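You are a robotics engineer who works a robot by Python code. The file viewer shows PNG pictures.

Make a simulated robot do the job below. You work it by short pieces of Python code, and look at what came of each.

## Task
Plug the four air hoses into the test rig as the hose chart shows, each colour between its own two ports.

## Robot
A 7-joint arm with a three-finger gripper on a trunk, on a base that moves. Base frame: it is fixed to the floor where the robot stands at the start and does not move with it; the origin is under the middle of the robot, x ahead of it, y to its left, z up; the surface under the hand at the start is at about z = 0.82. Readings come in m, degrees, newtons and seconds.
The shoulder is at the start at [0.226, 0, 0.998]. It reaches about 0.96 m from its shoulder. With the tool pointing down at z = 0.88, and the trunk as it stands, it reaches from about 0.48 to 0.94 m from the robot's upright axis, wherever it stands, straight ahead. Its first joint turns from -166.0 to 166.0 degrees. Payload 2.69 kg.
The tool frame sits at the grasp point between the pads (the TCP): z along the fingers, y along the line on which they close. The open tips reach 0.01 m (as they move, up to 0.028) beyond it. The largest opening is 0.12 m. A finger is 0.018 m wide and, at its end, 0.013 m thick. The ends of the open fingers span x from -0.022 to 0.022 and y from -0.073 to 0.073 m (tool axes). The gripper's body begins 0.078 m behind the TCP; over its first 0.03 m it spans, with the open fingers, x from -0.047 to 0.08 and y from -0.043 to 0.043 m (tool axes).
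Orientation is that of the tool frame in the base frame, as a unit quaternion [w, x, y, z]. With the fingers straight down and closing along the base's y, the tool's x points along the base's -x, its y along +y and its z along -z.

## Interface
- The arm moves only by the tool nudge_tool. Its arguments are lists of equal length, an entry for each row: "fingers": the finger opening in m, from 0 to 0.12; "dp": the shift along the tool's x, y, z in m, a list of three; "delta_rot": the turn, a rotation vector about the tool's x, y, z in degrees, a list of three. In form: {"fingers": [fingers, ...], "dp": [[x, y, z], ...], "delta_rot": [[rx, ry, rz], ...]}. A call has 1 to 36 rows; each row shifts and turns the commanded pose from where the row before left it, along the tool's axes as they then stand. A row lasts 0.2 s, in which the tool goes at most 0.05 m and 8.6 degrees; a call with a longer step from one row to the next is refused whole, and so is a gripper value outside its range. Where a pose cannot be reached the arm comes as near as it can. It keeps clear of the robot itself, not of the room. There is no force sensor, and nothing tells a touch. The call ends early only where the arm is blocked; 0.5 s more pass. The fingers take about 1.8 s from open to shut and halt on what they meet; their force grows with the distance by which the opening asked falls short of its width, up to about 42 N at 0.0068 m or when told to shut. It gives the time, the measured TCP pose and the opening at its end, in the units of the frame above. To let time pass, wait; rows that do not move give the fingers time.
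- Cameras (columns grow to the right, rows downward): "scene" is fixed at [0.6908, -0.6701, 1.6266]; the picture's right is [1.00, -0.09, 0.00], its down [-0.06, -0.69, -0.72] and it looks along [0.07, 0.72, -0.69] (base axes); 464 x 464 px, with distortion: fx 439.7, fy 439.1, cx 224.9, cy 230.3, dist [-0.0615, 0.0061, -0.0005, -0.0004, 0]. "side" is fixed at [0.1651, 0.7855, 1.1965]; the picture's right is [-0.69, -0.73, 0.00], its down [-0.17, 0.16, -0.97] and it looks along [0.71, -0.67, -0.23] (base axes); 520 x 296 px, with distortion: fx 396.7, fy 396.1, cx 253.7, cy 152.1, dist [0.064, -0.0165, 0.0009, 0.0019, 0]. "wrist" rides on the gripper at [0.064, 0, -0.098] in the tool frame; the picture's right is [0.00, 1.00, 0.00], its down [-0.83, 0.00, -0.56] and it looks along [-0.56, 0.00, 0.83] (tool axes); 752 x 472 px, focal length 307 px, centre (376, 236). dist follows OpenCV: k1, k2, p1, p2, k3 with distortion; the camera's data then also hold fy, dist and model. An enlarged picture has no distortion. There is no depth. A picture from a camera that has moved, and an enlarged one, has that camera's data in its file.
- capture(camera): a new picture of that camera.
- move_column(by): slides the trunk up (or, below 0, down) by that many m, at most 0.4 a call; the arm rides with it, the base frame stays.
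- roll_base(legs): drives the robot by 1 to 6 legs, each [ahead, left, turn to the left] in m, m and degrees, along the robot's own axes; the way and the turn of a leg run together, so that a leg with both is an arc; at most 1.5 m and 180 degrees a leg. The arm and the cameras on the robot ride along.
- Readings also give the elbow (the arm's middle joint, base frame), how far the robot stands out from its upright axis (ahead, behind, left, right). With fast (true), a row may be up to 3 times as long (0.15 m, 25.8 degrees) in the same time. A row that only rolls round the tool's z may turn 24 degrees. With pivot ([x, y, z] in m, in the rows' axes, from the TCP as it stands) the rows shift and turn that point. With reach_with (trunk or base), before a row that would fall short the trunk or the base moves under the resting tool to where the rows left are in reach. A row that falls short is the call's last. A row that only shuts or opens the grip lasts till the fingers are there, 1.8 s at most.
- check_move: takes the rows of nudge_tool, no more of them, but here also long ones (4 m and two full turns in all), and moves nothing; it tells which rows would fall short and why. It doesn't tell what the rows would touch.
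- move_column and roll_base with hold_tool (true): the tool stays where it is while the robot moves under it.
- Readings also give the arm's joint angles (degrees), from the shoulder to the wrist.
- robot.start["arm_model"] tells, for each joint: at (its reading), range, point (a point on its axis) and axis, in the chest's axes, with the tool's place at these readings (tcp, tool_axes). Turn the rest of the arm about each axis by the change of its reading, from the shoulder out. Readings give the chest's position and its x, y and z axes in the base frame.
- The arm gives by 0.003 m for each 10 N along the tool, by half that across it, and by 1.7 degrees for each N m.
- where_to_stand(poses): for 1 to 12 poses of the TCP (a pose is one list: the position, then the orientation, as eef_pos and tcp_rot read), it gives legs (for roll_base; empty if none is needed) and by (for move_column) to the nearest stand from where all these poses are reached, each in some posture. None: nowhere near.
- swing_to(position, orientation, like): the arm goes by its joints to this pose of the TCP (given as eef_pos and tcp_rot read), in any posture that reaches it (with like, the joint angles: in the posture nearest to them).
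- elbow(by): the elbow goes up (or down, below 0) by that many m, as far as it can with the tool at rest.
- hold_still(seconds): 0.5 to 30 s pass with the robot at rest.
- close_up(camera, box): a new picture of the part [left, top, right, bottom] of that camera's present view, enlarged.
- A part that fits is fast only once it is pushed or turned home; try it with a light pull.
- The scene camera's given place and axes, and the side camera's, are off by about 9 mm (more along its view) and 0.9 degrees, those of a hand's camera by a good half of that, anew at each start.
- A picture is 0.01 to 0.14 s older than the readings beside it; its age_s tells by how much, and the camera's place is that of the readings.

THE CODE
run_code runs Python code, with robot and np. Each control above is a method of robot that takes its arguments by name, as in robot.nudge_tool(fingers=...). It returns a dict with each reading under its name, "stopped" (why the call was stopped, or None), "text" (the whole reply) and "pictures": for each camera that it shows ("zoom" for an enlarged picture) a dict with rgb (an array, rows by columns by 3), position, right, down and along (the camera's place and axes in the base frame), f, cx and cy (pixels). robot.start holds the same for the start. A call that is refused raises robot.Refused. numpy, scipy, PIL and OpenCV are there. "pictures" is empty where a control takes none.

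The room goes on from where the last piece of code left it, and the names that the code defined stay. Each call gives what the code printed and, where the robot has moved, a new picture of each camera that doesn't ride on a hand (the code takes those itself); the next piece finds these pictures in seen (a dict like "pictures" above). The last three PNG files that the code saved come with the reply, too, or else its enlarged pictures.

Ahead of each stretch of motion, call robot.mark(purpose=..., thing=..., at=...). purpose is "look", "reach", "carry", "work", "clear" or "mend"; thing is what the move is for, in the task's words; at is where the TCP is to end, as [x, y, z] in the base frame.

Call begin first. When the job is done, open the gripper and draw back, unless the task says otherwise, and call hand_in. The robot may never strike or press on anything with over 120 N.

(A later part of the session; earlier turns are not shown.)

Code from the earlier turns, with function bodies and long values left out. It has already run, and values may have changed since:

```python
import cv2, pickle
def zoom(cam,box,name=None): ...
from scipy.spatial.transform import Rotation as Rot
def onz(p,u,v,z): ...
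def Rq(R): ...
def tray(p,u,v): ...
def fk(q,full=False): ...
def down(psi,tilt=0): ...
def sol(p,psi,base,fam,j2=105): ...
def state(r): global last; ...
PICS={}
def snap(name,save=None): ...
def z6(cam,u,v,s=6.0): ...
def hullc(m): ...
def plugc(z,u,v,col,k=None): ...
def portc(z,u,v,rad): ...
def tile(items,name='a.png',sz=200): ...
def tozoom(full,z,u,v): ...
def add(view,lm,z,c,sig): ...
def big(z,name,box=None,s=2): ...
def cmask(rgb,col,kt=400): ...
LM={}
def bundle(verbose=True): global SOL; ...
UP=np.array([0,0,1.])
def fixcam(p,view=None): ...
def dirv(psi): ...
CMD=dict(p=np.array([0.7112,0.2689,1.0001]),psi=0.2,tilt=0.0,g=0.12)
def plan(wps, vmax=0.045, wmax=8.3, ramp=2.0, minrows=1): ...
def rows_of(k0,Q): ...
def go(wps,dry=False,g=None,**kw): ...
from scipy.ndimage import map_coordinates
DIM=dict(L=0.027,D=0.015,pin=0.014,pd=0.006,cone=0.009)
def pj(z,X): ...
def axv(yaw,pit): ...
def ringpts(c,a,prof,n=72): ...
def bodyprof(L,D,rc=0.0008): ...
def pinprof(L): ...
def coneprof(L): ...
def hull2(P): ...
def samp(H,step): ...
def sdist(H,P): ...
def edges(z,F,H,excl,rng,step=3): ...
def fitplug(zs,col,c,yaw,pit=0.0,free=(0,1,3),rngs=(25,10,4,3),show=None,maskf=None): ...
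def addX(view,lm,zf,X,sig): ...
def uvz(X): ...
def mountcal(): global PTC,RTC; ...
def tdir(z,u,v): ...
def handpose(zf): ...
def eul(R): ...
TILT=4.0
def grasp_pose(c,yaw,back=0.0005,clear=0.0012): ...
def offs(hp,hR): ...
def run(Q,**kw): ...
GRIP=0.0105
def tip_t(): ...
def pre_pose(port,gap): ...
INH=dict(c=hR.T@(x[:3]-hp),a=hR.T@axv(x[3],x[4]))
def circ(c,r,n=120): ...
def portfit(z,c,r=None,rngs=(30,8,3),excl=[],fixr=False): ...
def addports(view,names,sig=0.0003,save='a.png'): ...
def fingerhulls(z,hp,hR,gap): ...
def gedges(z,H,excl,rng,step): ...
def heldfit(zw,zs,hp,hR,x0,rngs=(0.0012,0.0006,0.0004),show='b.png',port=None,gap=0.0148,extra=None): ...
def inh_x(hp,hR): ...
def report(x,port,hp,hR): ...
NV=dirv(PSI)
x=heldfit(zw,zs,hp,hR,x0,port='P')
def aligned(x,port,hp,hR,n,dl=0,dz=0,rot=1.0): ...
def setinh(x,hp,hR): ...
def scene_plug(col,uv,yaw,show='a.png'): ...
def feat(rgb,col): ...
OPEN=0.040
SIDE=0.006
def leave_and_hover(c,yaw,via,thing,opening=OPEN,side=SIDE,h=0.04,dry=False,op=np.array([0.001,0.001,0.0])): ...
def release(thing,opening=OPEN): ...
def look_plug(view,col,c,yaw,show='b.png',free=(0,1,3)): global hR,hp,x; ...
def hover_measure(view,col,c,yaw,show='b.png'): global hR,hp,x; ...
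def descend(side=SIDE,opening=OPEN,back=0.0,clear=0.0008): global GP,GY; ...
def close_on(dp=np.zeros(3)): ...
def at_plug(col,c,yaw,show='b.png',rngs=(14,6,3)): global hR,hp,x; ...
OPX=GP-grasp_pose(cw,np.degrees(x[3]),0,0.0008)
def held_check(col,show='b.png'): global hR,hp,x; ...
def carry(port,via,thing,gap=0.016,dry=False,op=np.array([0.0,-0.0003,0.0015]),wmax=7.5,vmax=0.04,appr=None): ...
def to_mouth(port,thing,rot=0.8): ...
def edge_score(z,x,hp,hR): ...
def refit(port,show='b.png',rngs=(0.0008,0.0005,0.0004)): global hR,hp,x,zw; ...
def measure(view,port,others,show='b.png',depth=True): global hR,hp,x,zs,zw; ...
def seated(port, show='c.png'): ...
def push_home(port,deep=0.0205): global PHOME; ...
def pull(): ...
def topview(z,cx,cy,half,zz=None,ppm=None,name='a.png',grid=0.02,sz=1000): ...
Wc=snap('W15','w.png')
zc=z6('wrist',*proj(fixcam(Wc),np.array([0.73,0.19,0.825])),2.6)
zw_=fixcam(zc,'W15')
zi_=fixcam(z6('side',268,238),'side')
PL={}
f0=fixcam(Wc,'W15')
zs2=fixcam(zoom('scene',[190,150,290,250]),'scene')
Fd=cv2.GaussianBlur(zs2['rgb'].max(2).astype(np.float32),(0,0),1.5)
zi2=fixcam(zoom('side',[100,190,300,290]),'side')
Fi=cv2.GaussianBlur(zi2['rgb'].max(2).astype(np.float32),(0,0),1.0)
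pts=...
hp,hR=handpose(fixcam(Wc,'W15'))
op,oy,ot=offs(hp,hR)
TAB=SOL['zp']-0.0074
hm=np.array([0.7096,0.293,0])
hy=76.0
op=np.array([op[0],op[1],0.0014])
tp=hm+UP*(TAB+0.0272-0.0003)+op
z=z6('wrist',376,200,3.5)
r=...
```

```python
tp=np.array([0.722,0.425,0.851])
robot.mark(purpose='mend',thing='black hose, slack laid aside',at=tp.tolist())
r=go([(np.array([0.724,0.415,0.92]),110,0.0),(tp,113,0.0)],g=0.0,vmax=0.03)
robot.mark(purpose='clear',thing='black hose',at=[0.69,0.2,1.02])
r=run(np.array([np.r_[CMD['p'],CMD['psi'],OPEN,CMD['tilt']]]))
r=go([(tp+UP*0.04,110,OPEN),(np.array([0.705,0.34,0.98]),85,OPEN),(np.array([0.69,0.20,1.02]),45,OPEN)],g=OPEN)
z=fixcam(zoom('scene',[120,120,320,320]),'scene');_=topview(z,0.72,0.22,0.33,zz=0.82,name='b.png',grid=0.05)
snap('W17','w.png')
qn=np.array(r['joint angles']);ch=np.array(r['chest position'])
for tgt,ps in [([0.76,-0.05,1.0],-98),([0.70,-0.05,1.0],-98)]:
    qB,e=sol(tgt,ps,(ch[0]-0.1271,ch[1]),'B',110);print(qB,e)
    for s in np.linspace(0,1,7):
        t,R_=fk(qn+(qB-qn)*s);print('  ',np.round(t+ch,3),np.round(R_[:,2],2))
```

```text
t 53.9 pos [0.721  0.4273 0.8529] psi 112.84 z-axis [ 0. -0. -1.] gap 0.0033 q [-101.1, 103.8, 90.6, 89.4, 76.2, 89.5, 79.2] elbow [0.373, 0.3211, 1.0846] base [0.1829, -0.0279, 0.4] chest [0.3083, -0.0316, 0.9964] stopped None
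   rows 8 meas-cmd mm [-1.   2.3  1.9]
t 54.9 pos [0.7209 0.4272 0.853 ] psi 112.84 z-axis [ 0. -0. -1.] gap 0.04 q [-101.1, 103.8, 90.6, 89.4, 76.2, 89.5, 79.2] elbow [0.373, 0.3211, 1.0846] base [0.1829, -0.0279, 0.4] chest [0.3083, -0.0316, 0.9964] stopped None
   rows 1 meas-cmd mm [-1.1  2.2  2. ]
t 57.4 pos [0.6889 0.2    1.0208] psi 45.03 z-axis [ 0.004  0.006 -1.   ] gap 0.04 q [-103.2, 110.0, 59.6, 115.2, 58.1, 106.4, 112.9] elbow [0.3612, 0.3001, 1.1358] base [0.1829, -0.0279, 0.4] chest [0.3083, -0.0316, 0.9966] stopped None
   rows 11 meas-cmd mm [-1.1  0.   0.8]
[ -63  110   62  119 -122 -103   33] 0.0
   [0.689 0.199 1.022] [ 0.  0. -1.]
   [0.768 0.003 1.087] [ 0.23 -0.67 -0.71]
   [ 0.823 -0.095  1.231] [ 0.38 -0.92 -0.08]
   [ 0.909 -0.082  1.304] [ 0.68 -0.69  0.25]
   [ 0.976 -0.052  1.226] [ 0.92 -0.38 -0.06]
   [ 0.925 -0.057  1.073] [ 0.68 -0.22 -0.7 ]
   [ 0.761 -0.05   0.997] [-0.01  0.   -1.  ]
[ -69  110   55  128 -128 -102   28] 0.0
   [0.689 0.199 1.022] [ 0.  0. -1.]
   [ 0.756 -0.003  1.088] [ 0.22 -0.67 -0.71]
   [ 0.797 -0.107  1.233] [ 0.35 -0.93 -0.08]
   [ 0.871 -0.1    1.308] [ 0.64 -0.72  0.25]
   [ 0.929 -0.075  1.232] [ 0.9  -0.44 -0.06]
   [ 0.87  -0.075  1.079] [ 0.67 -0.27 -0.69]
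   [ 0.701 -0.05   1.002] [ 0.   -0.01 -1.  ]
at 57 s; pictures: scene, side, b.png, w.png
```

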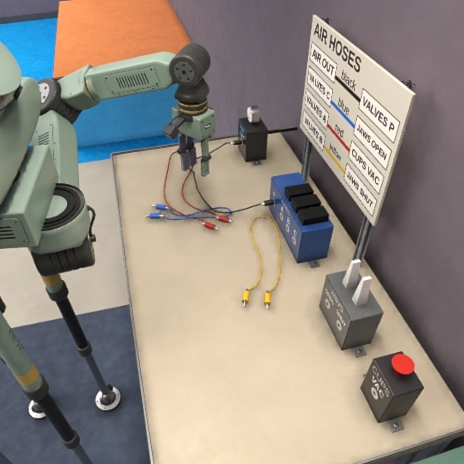

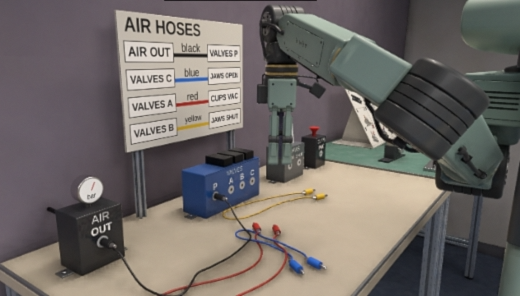

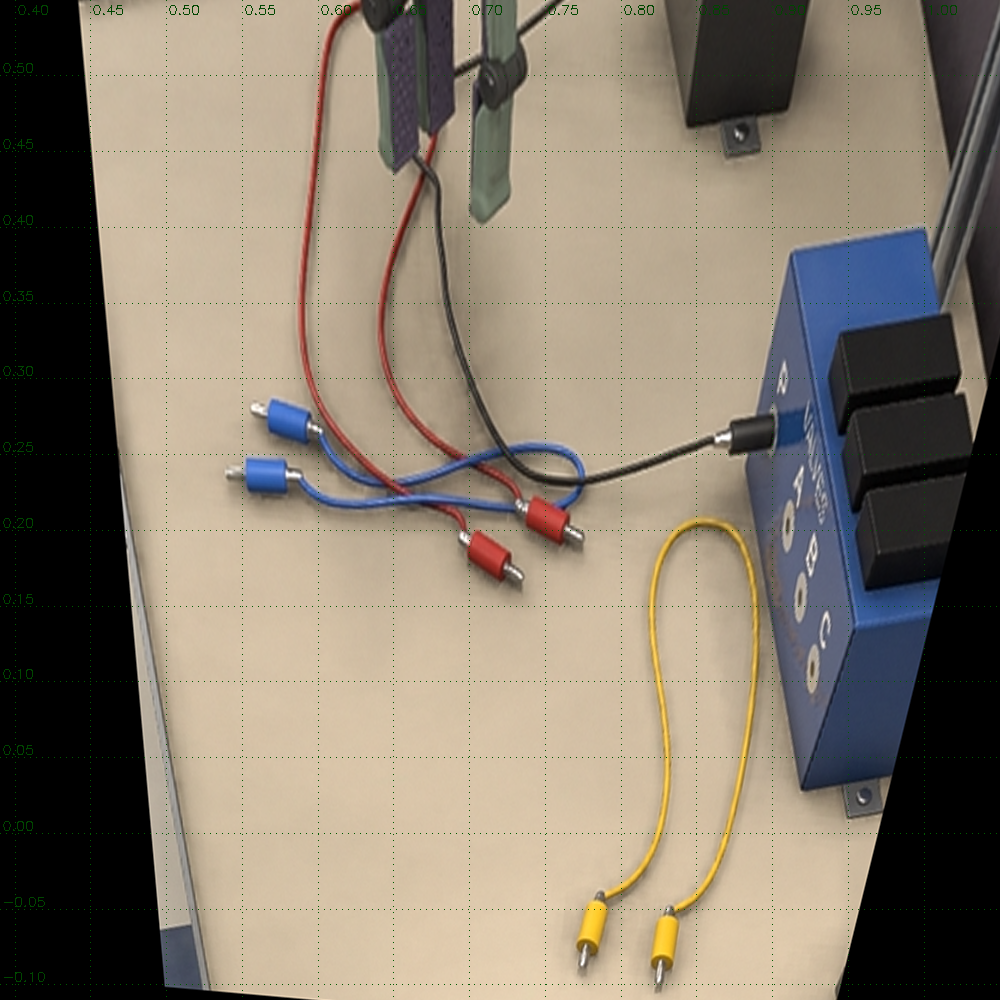

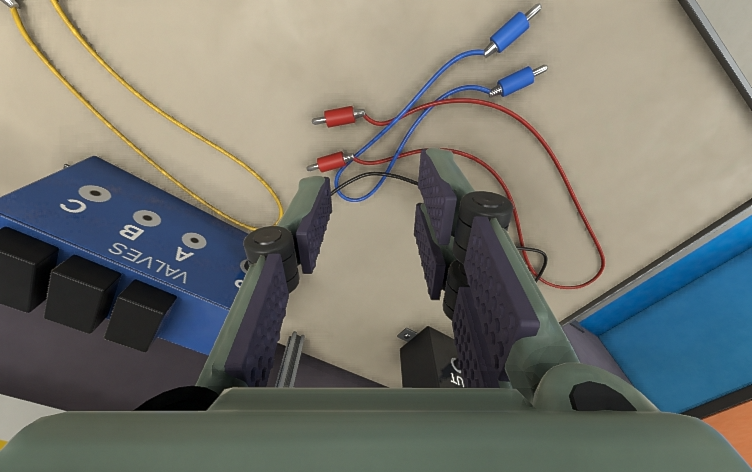

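```python
addports('W17',['A','B','C']);bundle(False);print(SOL['dv']['W17']*1e3,SOL['zp'])
zw_=fixcam(z6('wrist',375,150,2.7),'W17');zs_=fixcam(z6('scene',218,215),'scene');zi_=fixcam(z6('side',262,236),'side')
im1=topview(zw_,0.73,0.21,0.07,name='a.png',grid=0.01,zz=0.821)
im2=topview(zs_,0.73,0.21,0.07,name='b.png',grid=0.01,zz=0.821)
big(zi_,'c.png')
f0=fixcam(PICS['W17'],'W17')
for nm,uv,yw_ in [('r1',(340,116),-38),('r2',(331,162),-25),('b1',(509,31),178),('b2',(517,81),160)]:
    zf=fixcam(z6('wrist',*uv,5),'W17');xx,e=fitplug([zf],nm[0],onz(f0,*uv,SOL['zp']),yw_,rngs=(40,20,10,4));PL[nm]=(xx[:3],np.degrees(xx[3]));print(nm,PL[nm])
```

```text
W17 A d mm [-0.51 -1.54] r 11.095 inl 1.00
W17 B d mm [-0.8  -1.62] r 11.052 inl 0.99
W17 C d mm [-0.97 -1.66] r 11.093 inl 1.00
[ 0.4146  0.1954  0.1667  0.1182 -1.2691  0.8569] 0.8246485354384064
r1 (array([0.7127, 0.179 , 0.8246]), np.float64(-34.59005277404782))
r2 (array([0.7512, 0.2021, 0.8246]), np.float64(-28.42923956363818))
b1 (array([0.5671, 0.2317, 0.8246]), np.float64(177.39303875805064))
b2 (array([0.5821, 0.2671, 0.8246]), np.float64(161.01148767525993))
at 57 s; pictures: a.png, b.png, c.png
```

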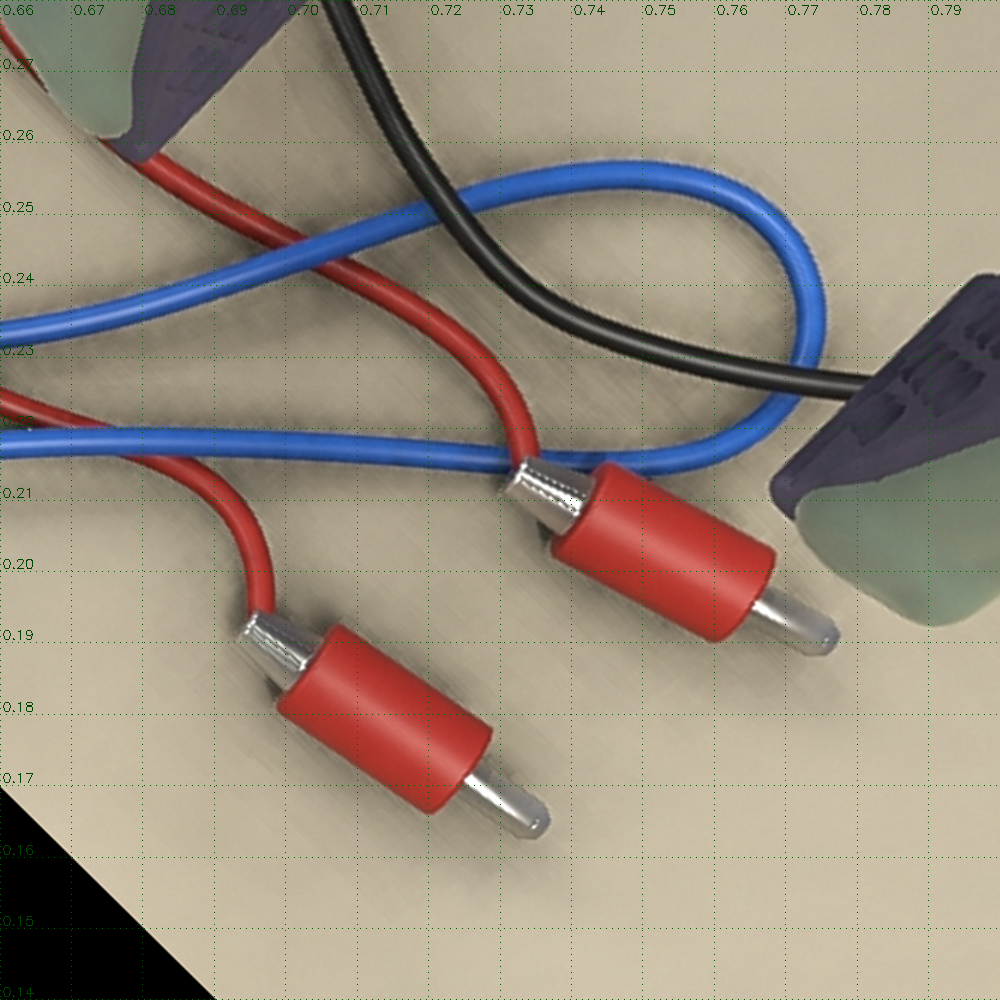

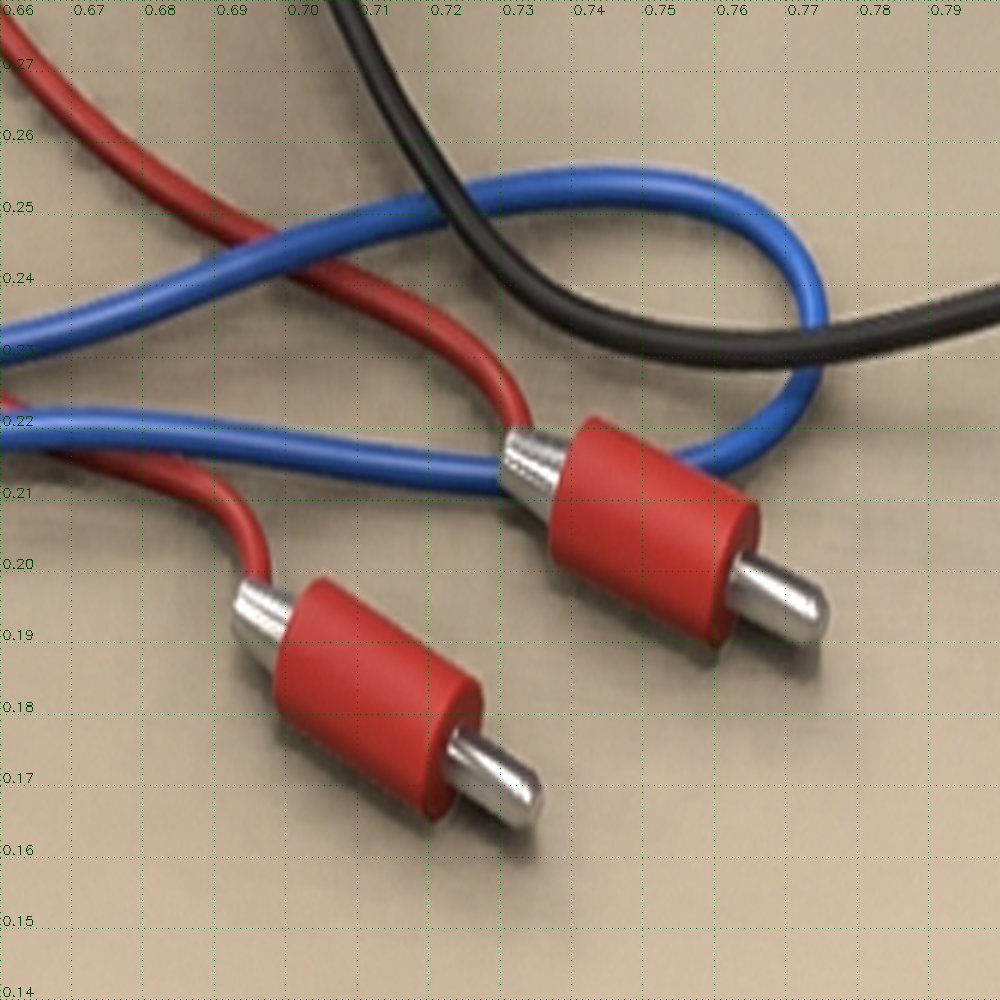

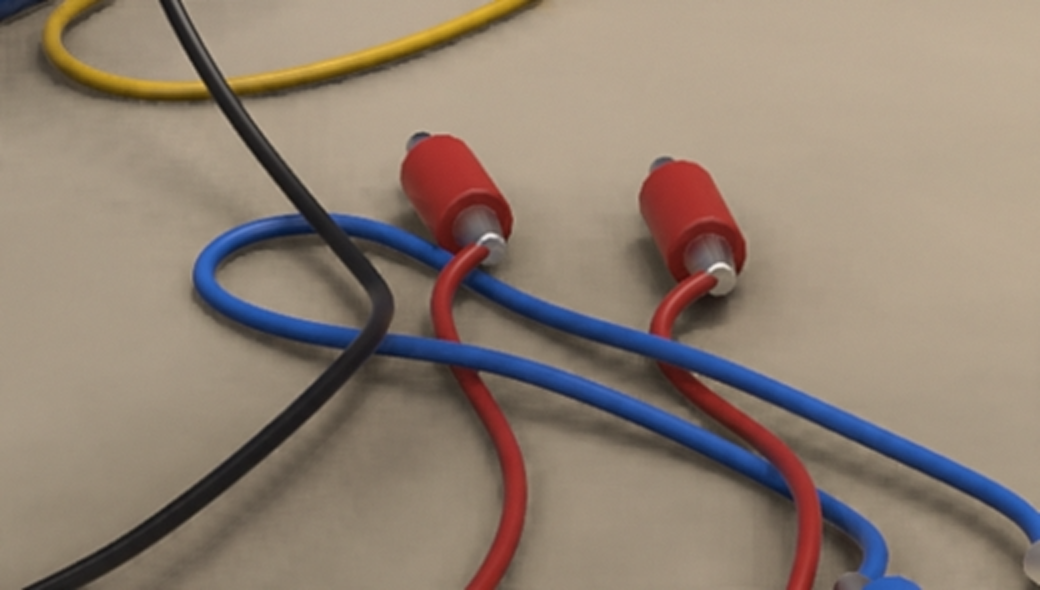

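```python
ch=np.array(last['chest position']);qn=np.array(last['joint angles'])
tgt=np.array([0.70,0.20,1.0]);psB=-28.0
qB,e=sol(tgt,psB,(ch[0]-0.1271,ch[1]),'B',110);print(qB,e)
for s in np.linspace(0,1,7):
    t,R_=fk(qn+(qB-qn)*s);print('  ',np.round(t+ch,3),np.round(R_[:,2],2))
robot.mark(purpose='reach',thing='red hose, first plug',at=tgt.tolist())
try:
    r=robot.swing_to(position=tgt.tolist(),orientation=[float(v) for v in Rq(down(psB))],like=[float(v) for v in qB]);p,R=state(r);print(r['text'])
except robot.Refused as ex: print('refused',ex)
```

```text
[-103  110   63  116 -120 -103    6] 0.0
   [0.689 0.199 1.022] [ 0.  0. -1.]
   [0.764 0.049 1.088] [ 0.32 -0.63 -0.7 ]
   [0.832 0.011 1.232] [ 0.6  -0.8  -0.08]
   [0.901 0.108 1.308] [ 0.88 -0.39  0.26]
   [0.928 0.227 1.231] [ 0.99  0.12 -0.05]
   [0.858 0.255 1.079] [ 0.69  0.23 -0.69]
   [0.7   0.202 1.001] [ 0.01  0.01 -1.  ]
refused it found no way there; nothing moved
at 57 s; pictures: scene, side
```

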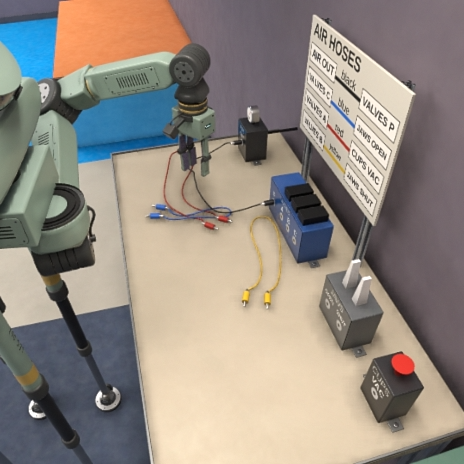

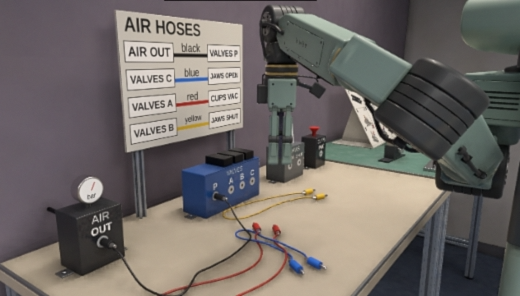

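```python
tgt=np.array([0.735,0.212,0.965])
qB,e=sol(tgt,psB,(ch[0]-0.1271,ch[1]),'B',108);qB=qB.astype(float);print(qB)
def legdev(qa,qb):
    P_=np.array([fk(qa+(qb-qa)*s)[0]+ch for s in np.linspace(0,1,21)]);d=P_[-1]-P_[0];d/=np.linalg.norm(d)
    return np.linalg.norm(np.cross(P_-P_[0],d),axis=1).max(),P_
for qm in [np.array([-108,108,75,128,-25,-8,60.]),np.array([-110,108,80,132,-20,-8,60.])]:
    t,R_,pts=fk(qm,True);print('mid',t+ch,R_[:,2],'elbow',pts[3]+ch)
    for qa,qb in[(qn,qm),(qm,qB)]:
        dv,P_=legdev(qa,qb);print('  dev %.3f'%dv,'max u %.3f'%((P_-LM['P'])@NV).max(),'min z %.3f'%P_[:,2].min(),np.round(P_[::5],2).tolist())
```

```text
[ -98.  108.   70.  113. -115. -100.    7.]
mid [0.9089 0.1357 1.1317] [ 0.9684 -0.2494 -0.0004] elbow [0.3358 0.3019 1.1165]
  dev 0.144 max u 0.009 min z 1.015 [[0.69, 0.2, 1.02], [0.74, 0.08, 1.03], [0.8, 0.02, 1.09], [0.86, 0.04, 1.15], [0.91, 0.14, 1.13]]
  dev 0.124 max u 0.041 min z 0.961 [[0.91, 0.14, 1.13], [0.93, 0.23, 1.11], [0.9, 0.28, 1.04], [0.83, 0.26, 0.98], [0.74, 0.21, 0.96]]
mid [0.896  0.1322 1.0758] [ 0.9639 -0.2531 -0.0832] elbow [0.3245 0.3002 1.1137]
  dev 0.136 max u -0.004 min z 1.009 [[0.69, 0.2, 1.02], [0.74, 0.09, 1.01], [0.79, 0.02, 1.06], [0.86, 0.04, 1.1], [0.9, 0.13, 1.08]]
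  dev 0.129 max u 0.032 min z 0.957 [[0.9, 0.13, 1.08], [0.92, 0.23, 1.07], [0.89, 0.28, 1.02], [0.82, 0.27, 0.97], [0.74, 0.21, 0.96]]
at 57 s; pictures: none, as the robot has not moved
```

```python
qm=np.array([-104,108,76,134,-25,-10,60.]);t,Rm=fk(qm);hd=Rot.from_euler('z',0.3,degrees=True).as_matrix();pm=ch+hd@t;Rm=hd@Rm;print(pm)
for qa,qb in[(qn,qm),(qm,qB)]:
    dv,P_=legdev(qa,qb);print('  dev %.3f'%dv,'max u %.3f'%((P_-LM['P'])@NV).max(),'min z %.3f'%P_[:,2].min())
robot.mark(purpose='reach',thing='red hose, first plug',at=tgt.tolist())
try:
    r=robot.swing_to(position=pm.tolist(),orientation=[float(v) for v in Rq(Rm)],like=qm.tolist());p,R=state(r)
    qq=np.array(r['joint angles']);dv,P_=legdev(qq,qB);print(dv,((P_-LM['P'])@NV).max(),P_[:,2].min())
    if not r['stopped'] and ((P_-LM['P'])@NV).max()<0.05:
        r=robot.swing_to(position=tgt.tolist(),orientation=[float(v) for v in Rq(down(psB))],like=qB.tolist());p,R=state(r)
except robot.Refused as ex: print('refused',ex)
```

```text
[0.901  0.0613 1.0986]
  dev 0.122 max u -0.011 min z 1.013
  dev 0.131 max u 0.036 min z 0.959
t 60.6 pos [0.9009 0.0629 1.0988] psi -116.14 z-axis [ 0.93   -0.364  -0.0521] gap 0.04 q [-104.3, 107.7, 76.1, 134.2, -24.2, -10.1, 59.6] elbow [0.3573, 0.3087, 1.1157] base [0.1829, -0.0279, 0.4] chest [0.3082, -0.0301, 0.998] stopped None
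0.13125082555031872 0.03525683872227227 0.9587436444964018
t 63.3 pos [0.7347 0.2114 0.966 ] psi -28.02 z-axis [ 0.  0. -1.] gap 0.04 q [-96.9, 105.7, 68.0, 113.4, -113.6, -102.8, 5.9] elbow [0.4008, 0.3171, 1.1078] base [0.1829, -0.0279, 0.4] chest [0.3095, -0.0309, 0.9961] stopped None
at 63 s; pictures: scene, side
```

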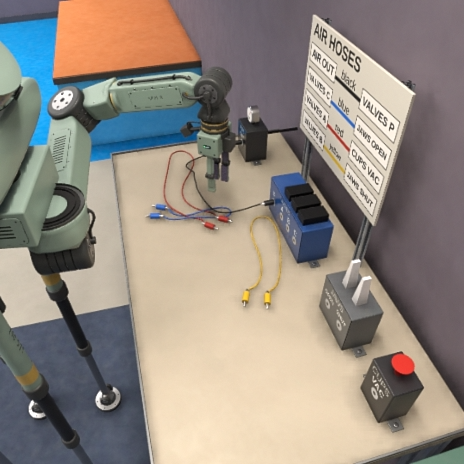

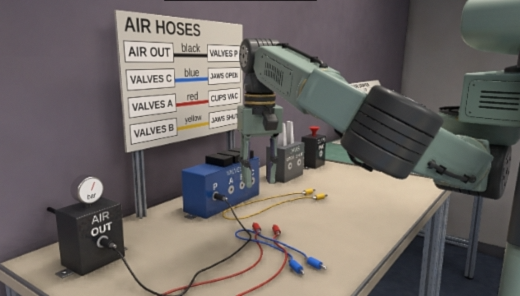

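```python
CMD.update(p=tgt.copy(),psi=psB,tilt=0.0,g=0.04)
TIPZ=0.029
def grasp_pose(c,yaw,back=0.0,clear=0.0003,tilt=None):
    tilt=TILT if tilt is None else tilt
    R=down(yaw,tilt);a_=dirv(yaw)
    rear=R@np.array([0.022,0,TIPZ]);front=R@np.array([-0.022,0,0.028])
    p=c+a_*(DIM['L']/2-back-front@a_);p[2]=c[2]-0.0074+clear-rear[2]
    return p
c2,y2_=PL['r2'];gp=grasp_pose(c2,y2_,0.0015,0.0035,0.5);print(gp)
robot.mark(purpose='reach',thing='red hose, first plug',at=gp.tolist())
r=go([(gp+[0,-0.001,0.032],y2_,0.023,0.5)],g=0.023,vmax=0.035)
hover_measure('W18','r',c2,y2_)
big(z6('wrist',376,170,2.5),'a.png',s=1.5)
```

```text
[0.7418 0.2072 0.8499]
t 64.6 pos [0.7417 0.2077 0.8801] psi -28.49 z-axis [ 0.0102 -0.0005 -0.9999] gap 0.0233 q [-96.5, 99.5, 76.3, 119.2, -104.9, -96.7, 3.9] elbow [0.4032, 0.3233, 1.062] base [0.1829, -0.0279, 0.4] chest [0.3076, -0.03, 0.9949] stopped None
   rows 5 meas-cmd mm [-0.1222  1.5323 -1.8394]
z est [0.8782 0.8795 0.8804] size says dz 1.9 spread [0.04 0.02]
plug [0.752  0.202  0.8246] yaw -28.05 vs expected [ 0.7588 -0.035   0.    ] in tool [-0.0099  0.      0.0548] hand [0.7428 0.2068 0.8794] [-28.58   0.49   0.21]
at 65 s; pictures: scene, side, w.png, b.png, a.png
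```

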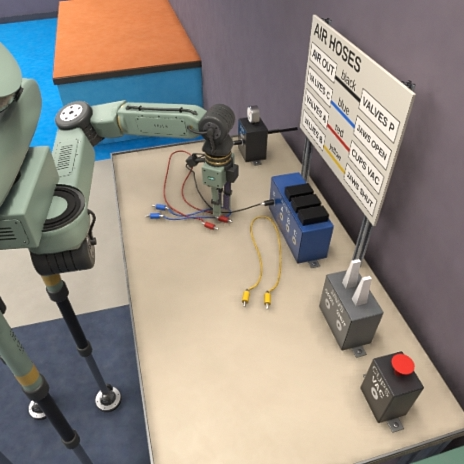

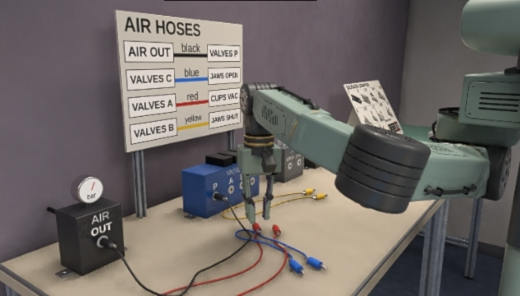

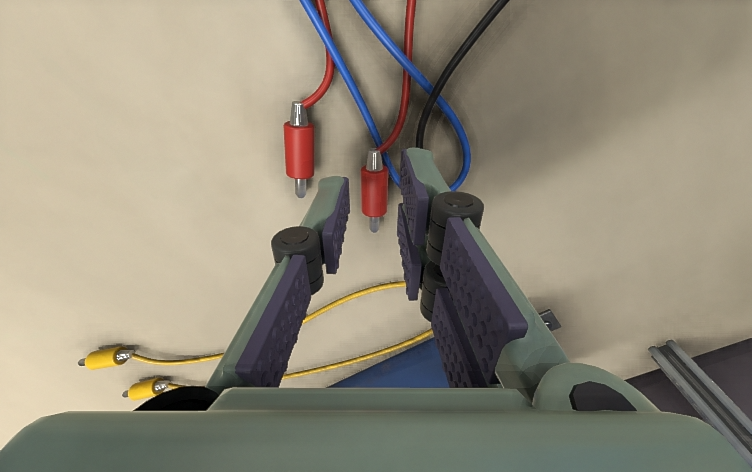

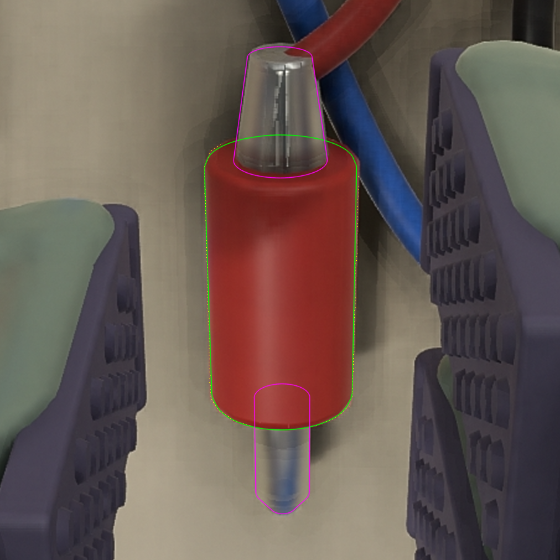

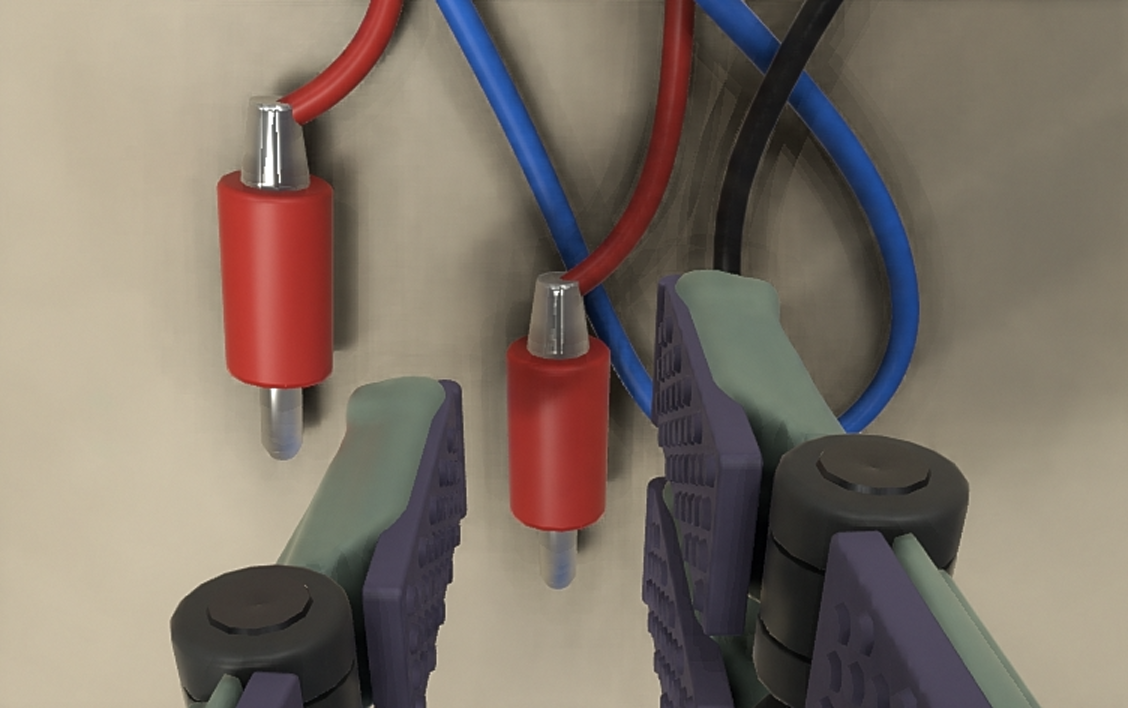

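```python
def descend(side=SIDE,opening=OPEN,back=0.0,clear=0.0003,tilt=None):
    global GP,GY,CW,OPX,CYAW
    tilt=TILT if tilt is None else tilt
    CYAW=GY=np.degrees(x[3]);op,oy,ot=offs(hp,hR);GY=CMD['psi']+((GY+oy-CMD['psi']+180)%360-180);CW=x[:3].copy();OPX=op
    GP=grasp_pose(x[:3],np.degrees(x[3]),back,clear,tilt)+op;s=dirv(GY+90)*side
    print('wanted in tool',down(CYAW,tilt).T@(CW-GP+op))
    return go([(GP+s+UP*0.014,GY,opening,tilt+ot),(GP+s,GY,opening,tilt+ot)],vmax=0.016,ramp=1.5,g=opening)
r=descend(side=0.0015,opening=0.023,back=0.0015,clear=0.003,tilt=0.5)
at_plug('r',CW,CYAW)
big(z6('side',258,230),'c.png')
```

```text
wanted in tool [-0.0105 -0.      0.0249]
t 65.7 pos [0.7425 0.2087 0.8505] psi -27.91 z-axis [ 0.0083  0.     -1.    ] gap 0.0233 q [-96.7, 97.1, 79.3, 120.5, -101.4, -95.0, 3.1] elbow [0.3995, 0.3272, 1.0473] base [0.1829, -0.0279, 0.4] chest [0.3076, -0.03, 0.995] stopped None
   rows 4 meas-cmd mm [ 0.1993  0.9448 -1.5092]
spread [0.   0.   0.01] in tool [-0.0095 -0.0002  0.0247] yaw rel -0.88 hand [0.7431 0.2082 0.8505] [-27.96   0.47   0.24]
at 66 s; pictures: scene, side, a.png, b.png, c.png
```

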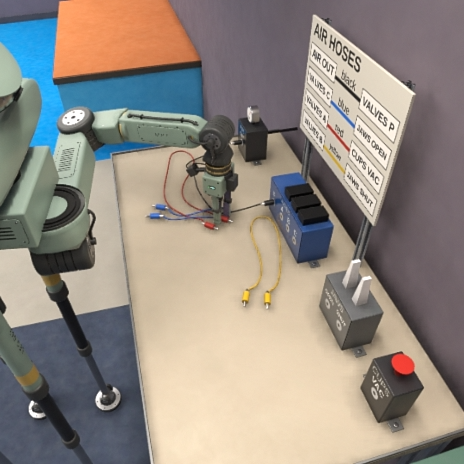

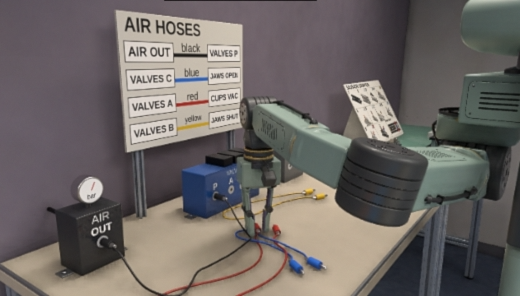

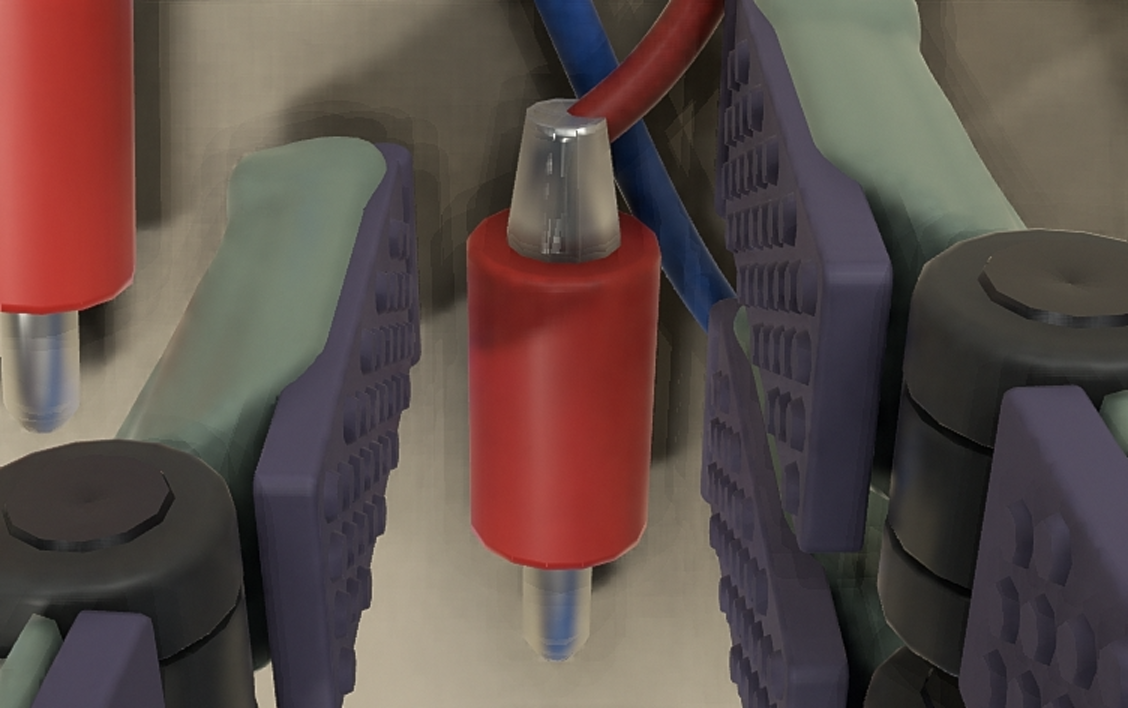

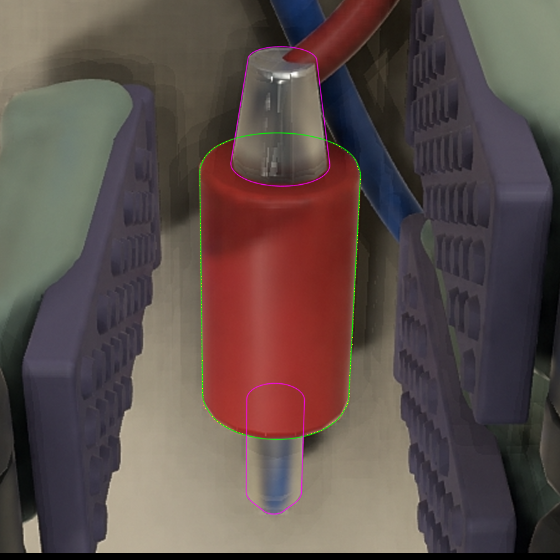

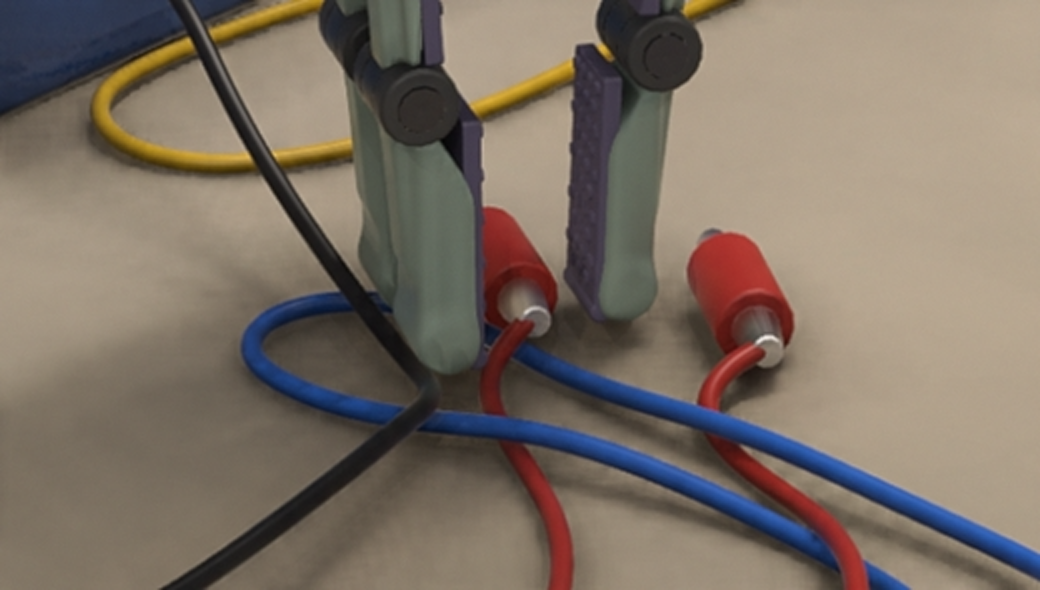

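```python
r=close_on(dirv(GY+90)*0.0013-UP*0.001-dirv(GY)*0.0005)
held_check('r')
big(z6('side',258,230),'c.png')
```

```text
t 66.3 pos [0.7407 0.2081 0.8515] psi -27.91 z-axis [ 0.0102 -0.0005 -0.9999] gap 0.0147 q [-96.9, 97.0, 79.3, 120.7, -101.3, -95.0, 3.1] elbow [0.4007, 0.3301, 1.0449] base [0.1829, -0.0279, 0.4] chest [0.3076, -0.03, 0.995] stopped None
   rows 2 meas-cmd mm [-1.0652  0.2876  0.4908]
[[-10.6, -0.0, 23.7], [-10.6, -0.0, 23.7], [-10.6, -0.0, 23.7], [-10.6, -0.0, 23.7], [-10.6, -0.0, 23.7]]
{'c': array([-0.0106, -0.    ,  0.0236]), 'a': array([-0.9999, -0.01  ,  0.0096])} hand [0.7419 0.208  0.8495] [-28.08   0.55   0.26]
at 66 s; pictures: scene, side, a.png, b.png, c.png
```

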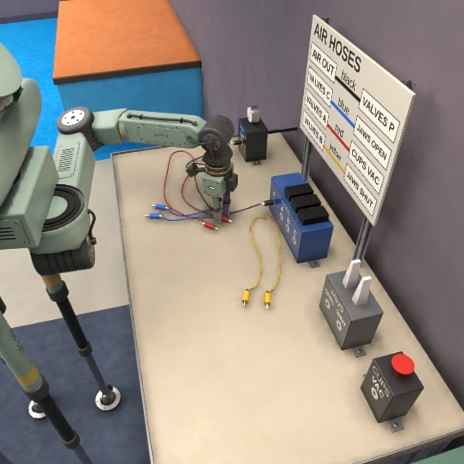

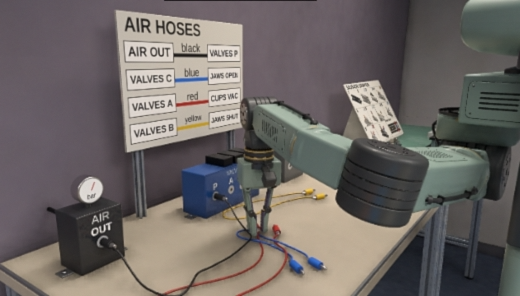

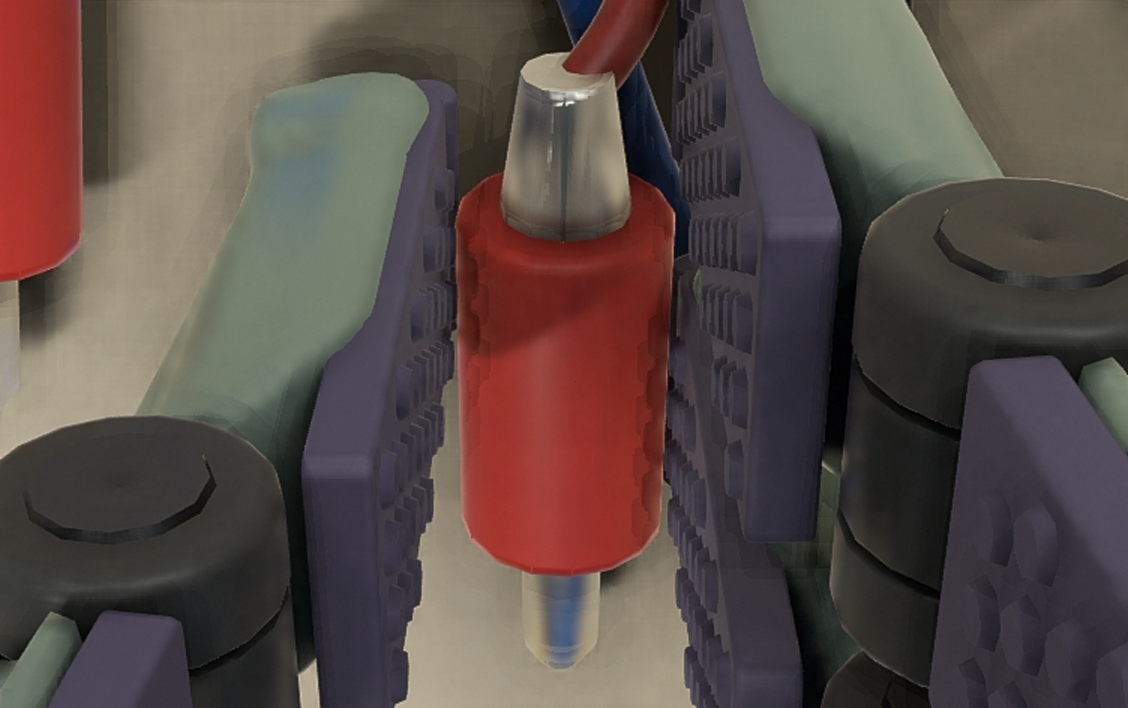

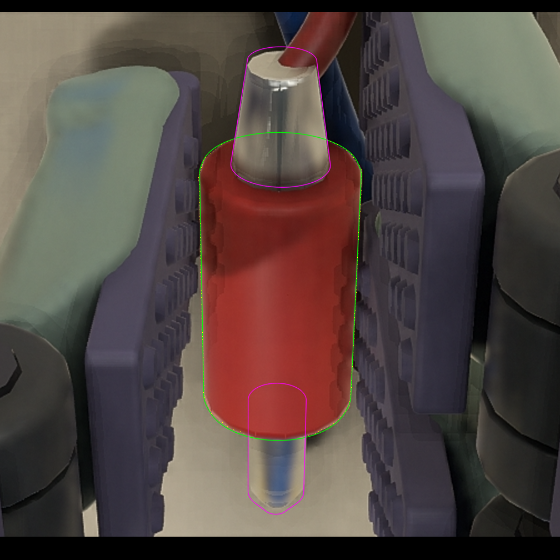

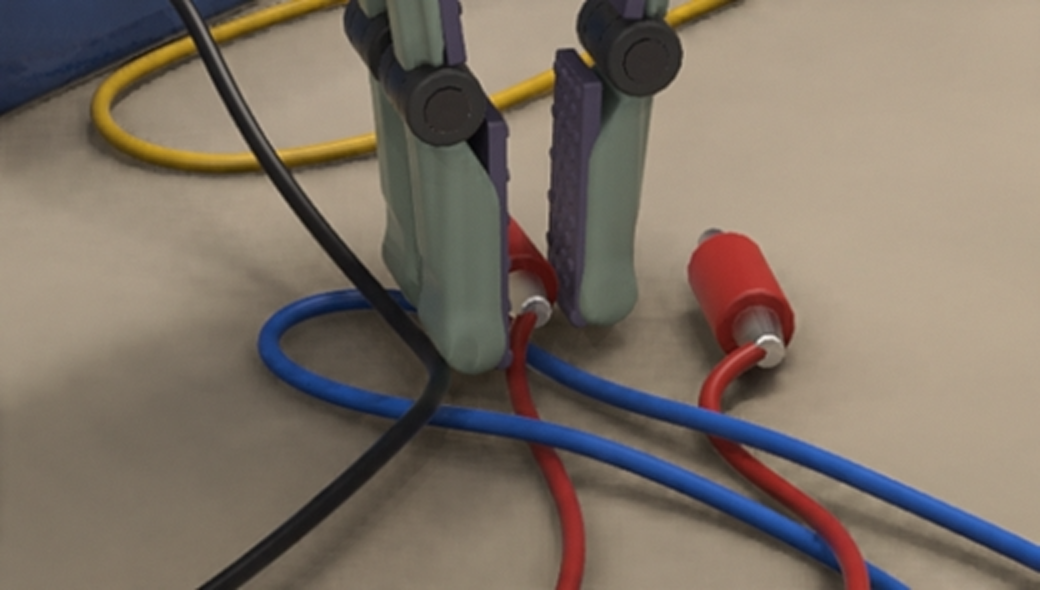

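```python
INH['c']=INH['c']+[-0.0003,0,0.0005]
pp,ps,tl=pre_pose('A',0.016);op=np.array([-0.0005,-0.001,0.0018]);c=CMD['p'].copy();print(pp,ps,tl)
robot.mark(purpose='carry',thing='red hose, plug to VALVES A',at=pp.tolist())
r=go([(c+[0.004,-0.004,0.02],CMD['psi']+1,GRIP),(np.array([0.79,0.158,0.891]),-8,GRIP),(pp+op,ps,GRIP,tl)],g=GRIP,vmax=0.022,wmax=6)
d=measure('W19','A',['C'])
big(z6('scene',225,210,4),'c.png')
```

```text
[0.8441 0.1425 0.891 ] 10.223415589474827 0.550808680923398
t 68.6 pos [0.8437 0.1405 0.8936] psi 10.33 z-axis [ 0.0096  0.0049 -0.9999] gap 0.0147 q [-77.4, 105.8, 81.7, 107.4, -107.0, -92.6, -41.8] elbow [0.5164, 0.301, 1.0979] base [0.1829, -0.0279, 0.4] chest [0.3094, -0.0302, 0.9961] stopped None
   rows 10 meas-cmd mm [ 0.0829 -1.043   0.8038]
   A d mm [ 0.4  -1.15] r 11.108 inl 0.94
   C d mm [-0.34 -1.17] r 11.117 inl 0.90
hand [0.8442 0.1403 0.8921] [10.33  0.75  0.25]
depth shift 0.75 mm score 5.0 vs median 3.2
tip-port mm: n -15.32 l -2.16 z -1.26 yaw err -0.14 pitch -1.88 in hand [-0.0112 -0.0001  0.0246] [-0.9988 -0.0146  0.0458]
at 69 s; pictures: scene, side, w.png, b.png, c.png
```

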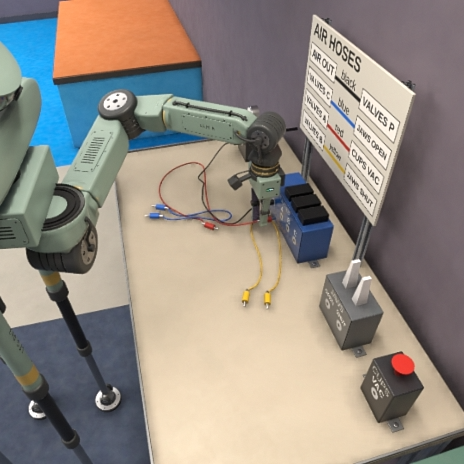

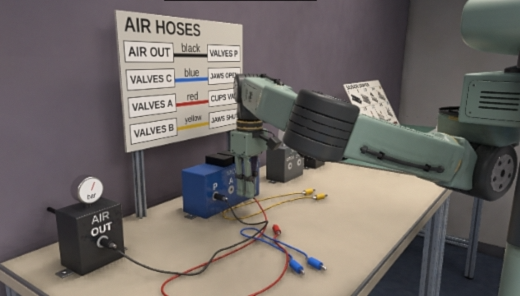

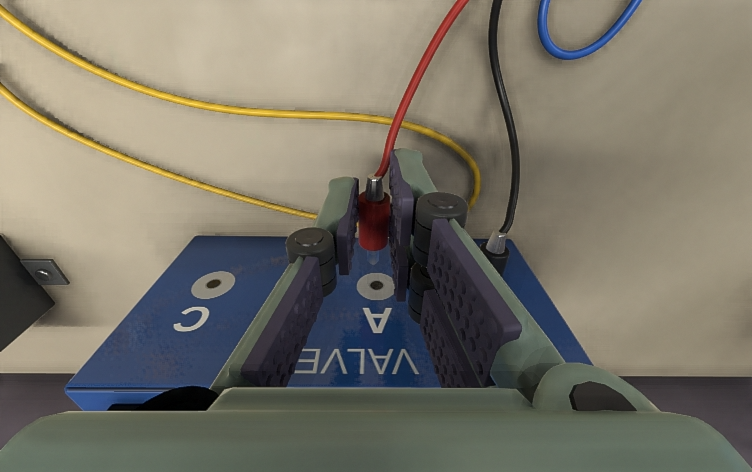

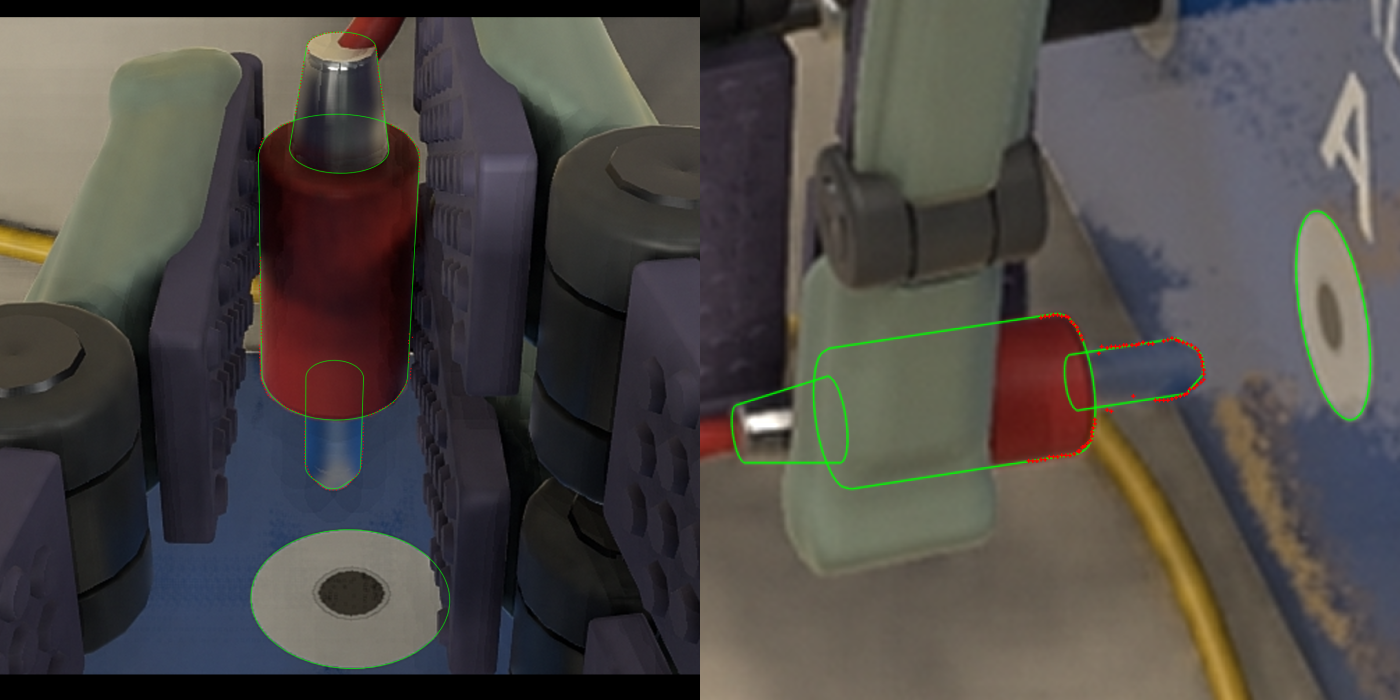

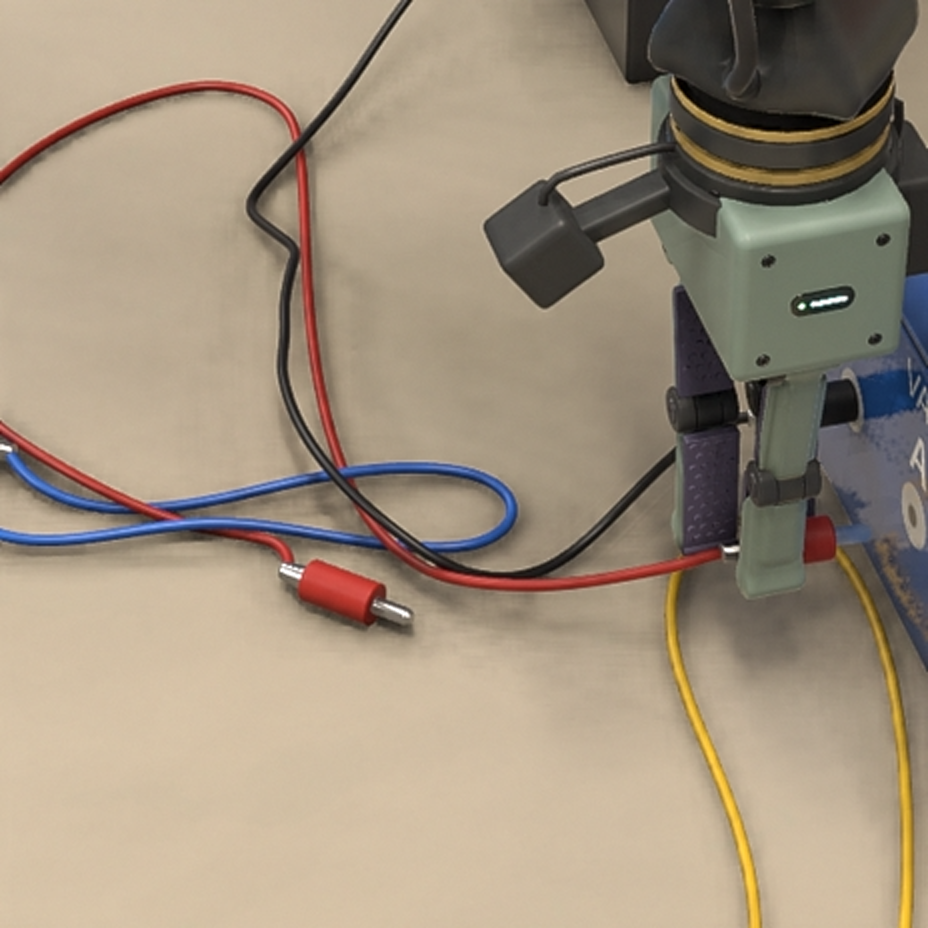

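```python
to_mouth('A','red hose, plug into VALVES A',rot=1.0)
d=measure('W20','A',['C'])
```

```text
t 69.8 pos [0.8554 0.1462 0.8931] psi 10.32 z-axis [ 0.0431  0.0119 -0.999 ] gap 0.0147 q [-77.1, 105.7, 82.3, 106.5, -105.4, -90.9, -41.0] elbow [0.52, 0.2988, 1.1] base [0.1829, -0.0279, 0.4] chest [0.3079, -0.0307, 0.9985] stopped None
   rows 4 meas-cmd mm [0.2867 0.6173 0.3169]
   A d mm [-0.32 -0.92] r 10.989 inl 1.00
   C d mm [-0.39 -0.95] r 11.038 inl 0.89
hand [0.856  0.1455 0.892 ] [10.19  2.64  0.09]
depth shift 1.00 mm score 6.0 vs median 3.5
tip-port mm: n -2.26 l 0.71 z 0.17 yaw err -0.30 pitch -0.71 in hand [-0.0108 -0.0002  0.0239] [-0.9982 -0.0148  0.0585]
at 70 s; pictures: scene, side, w.png, b.png
```

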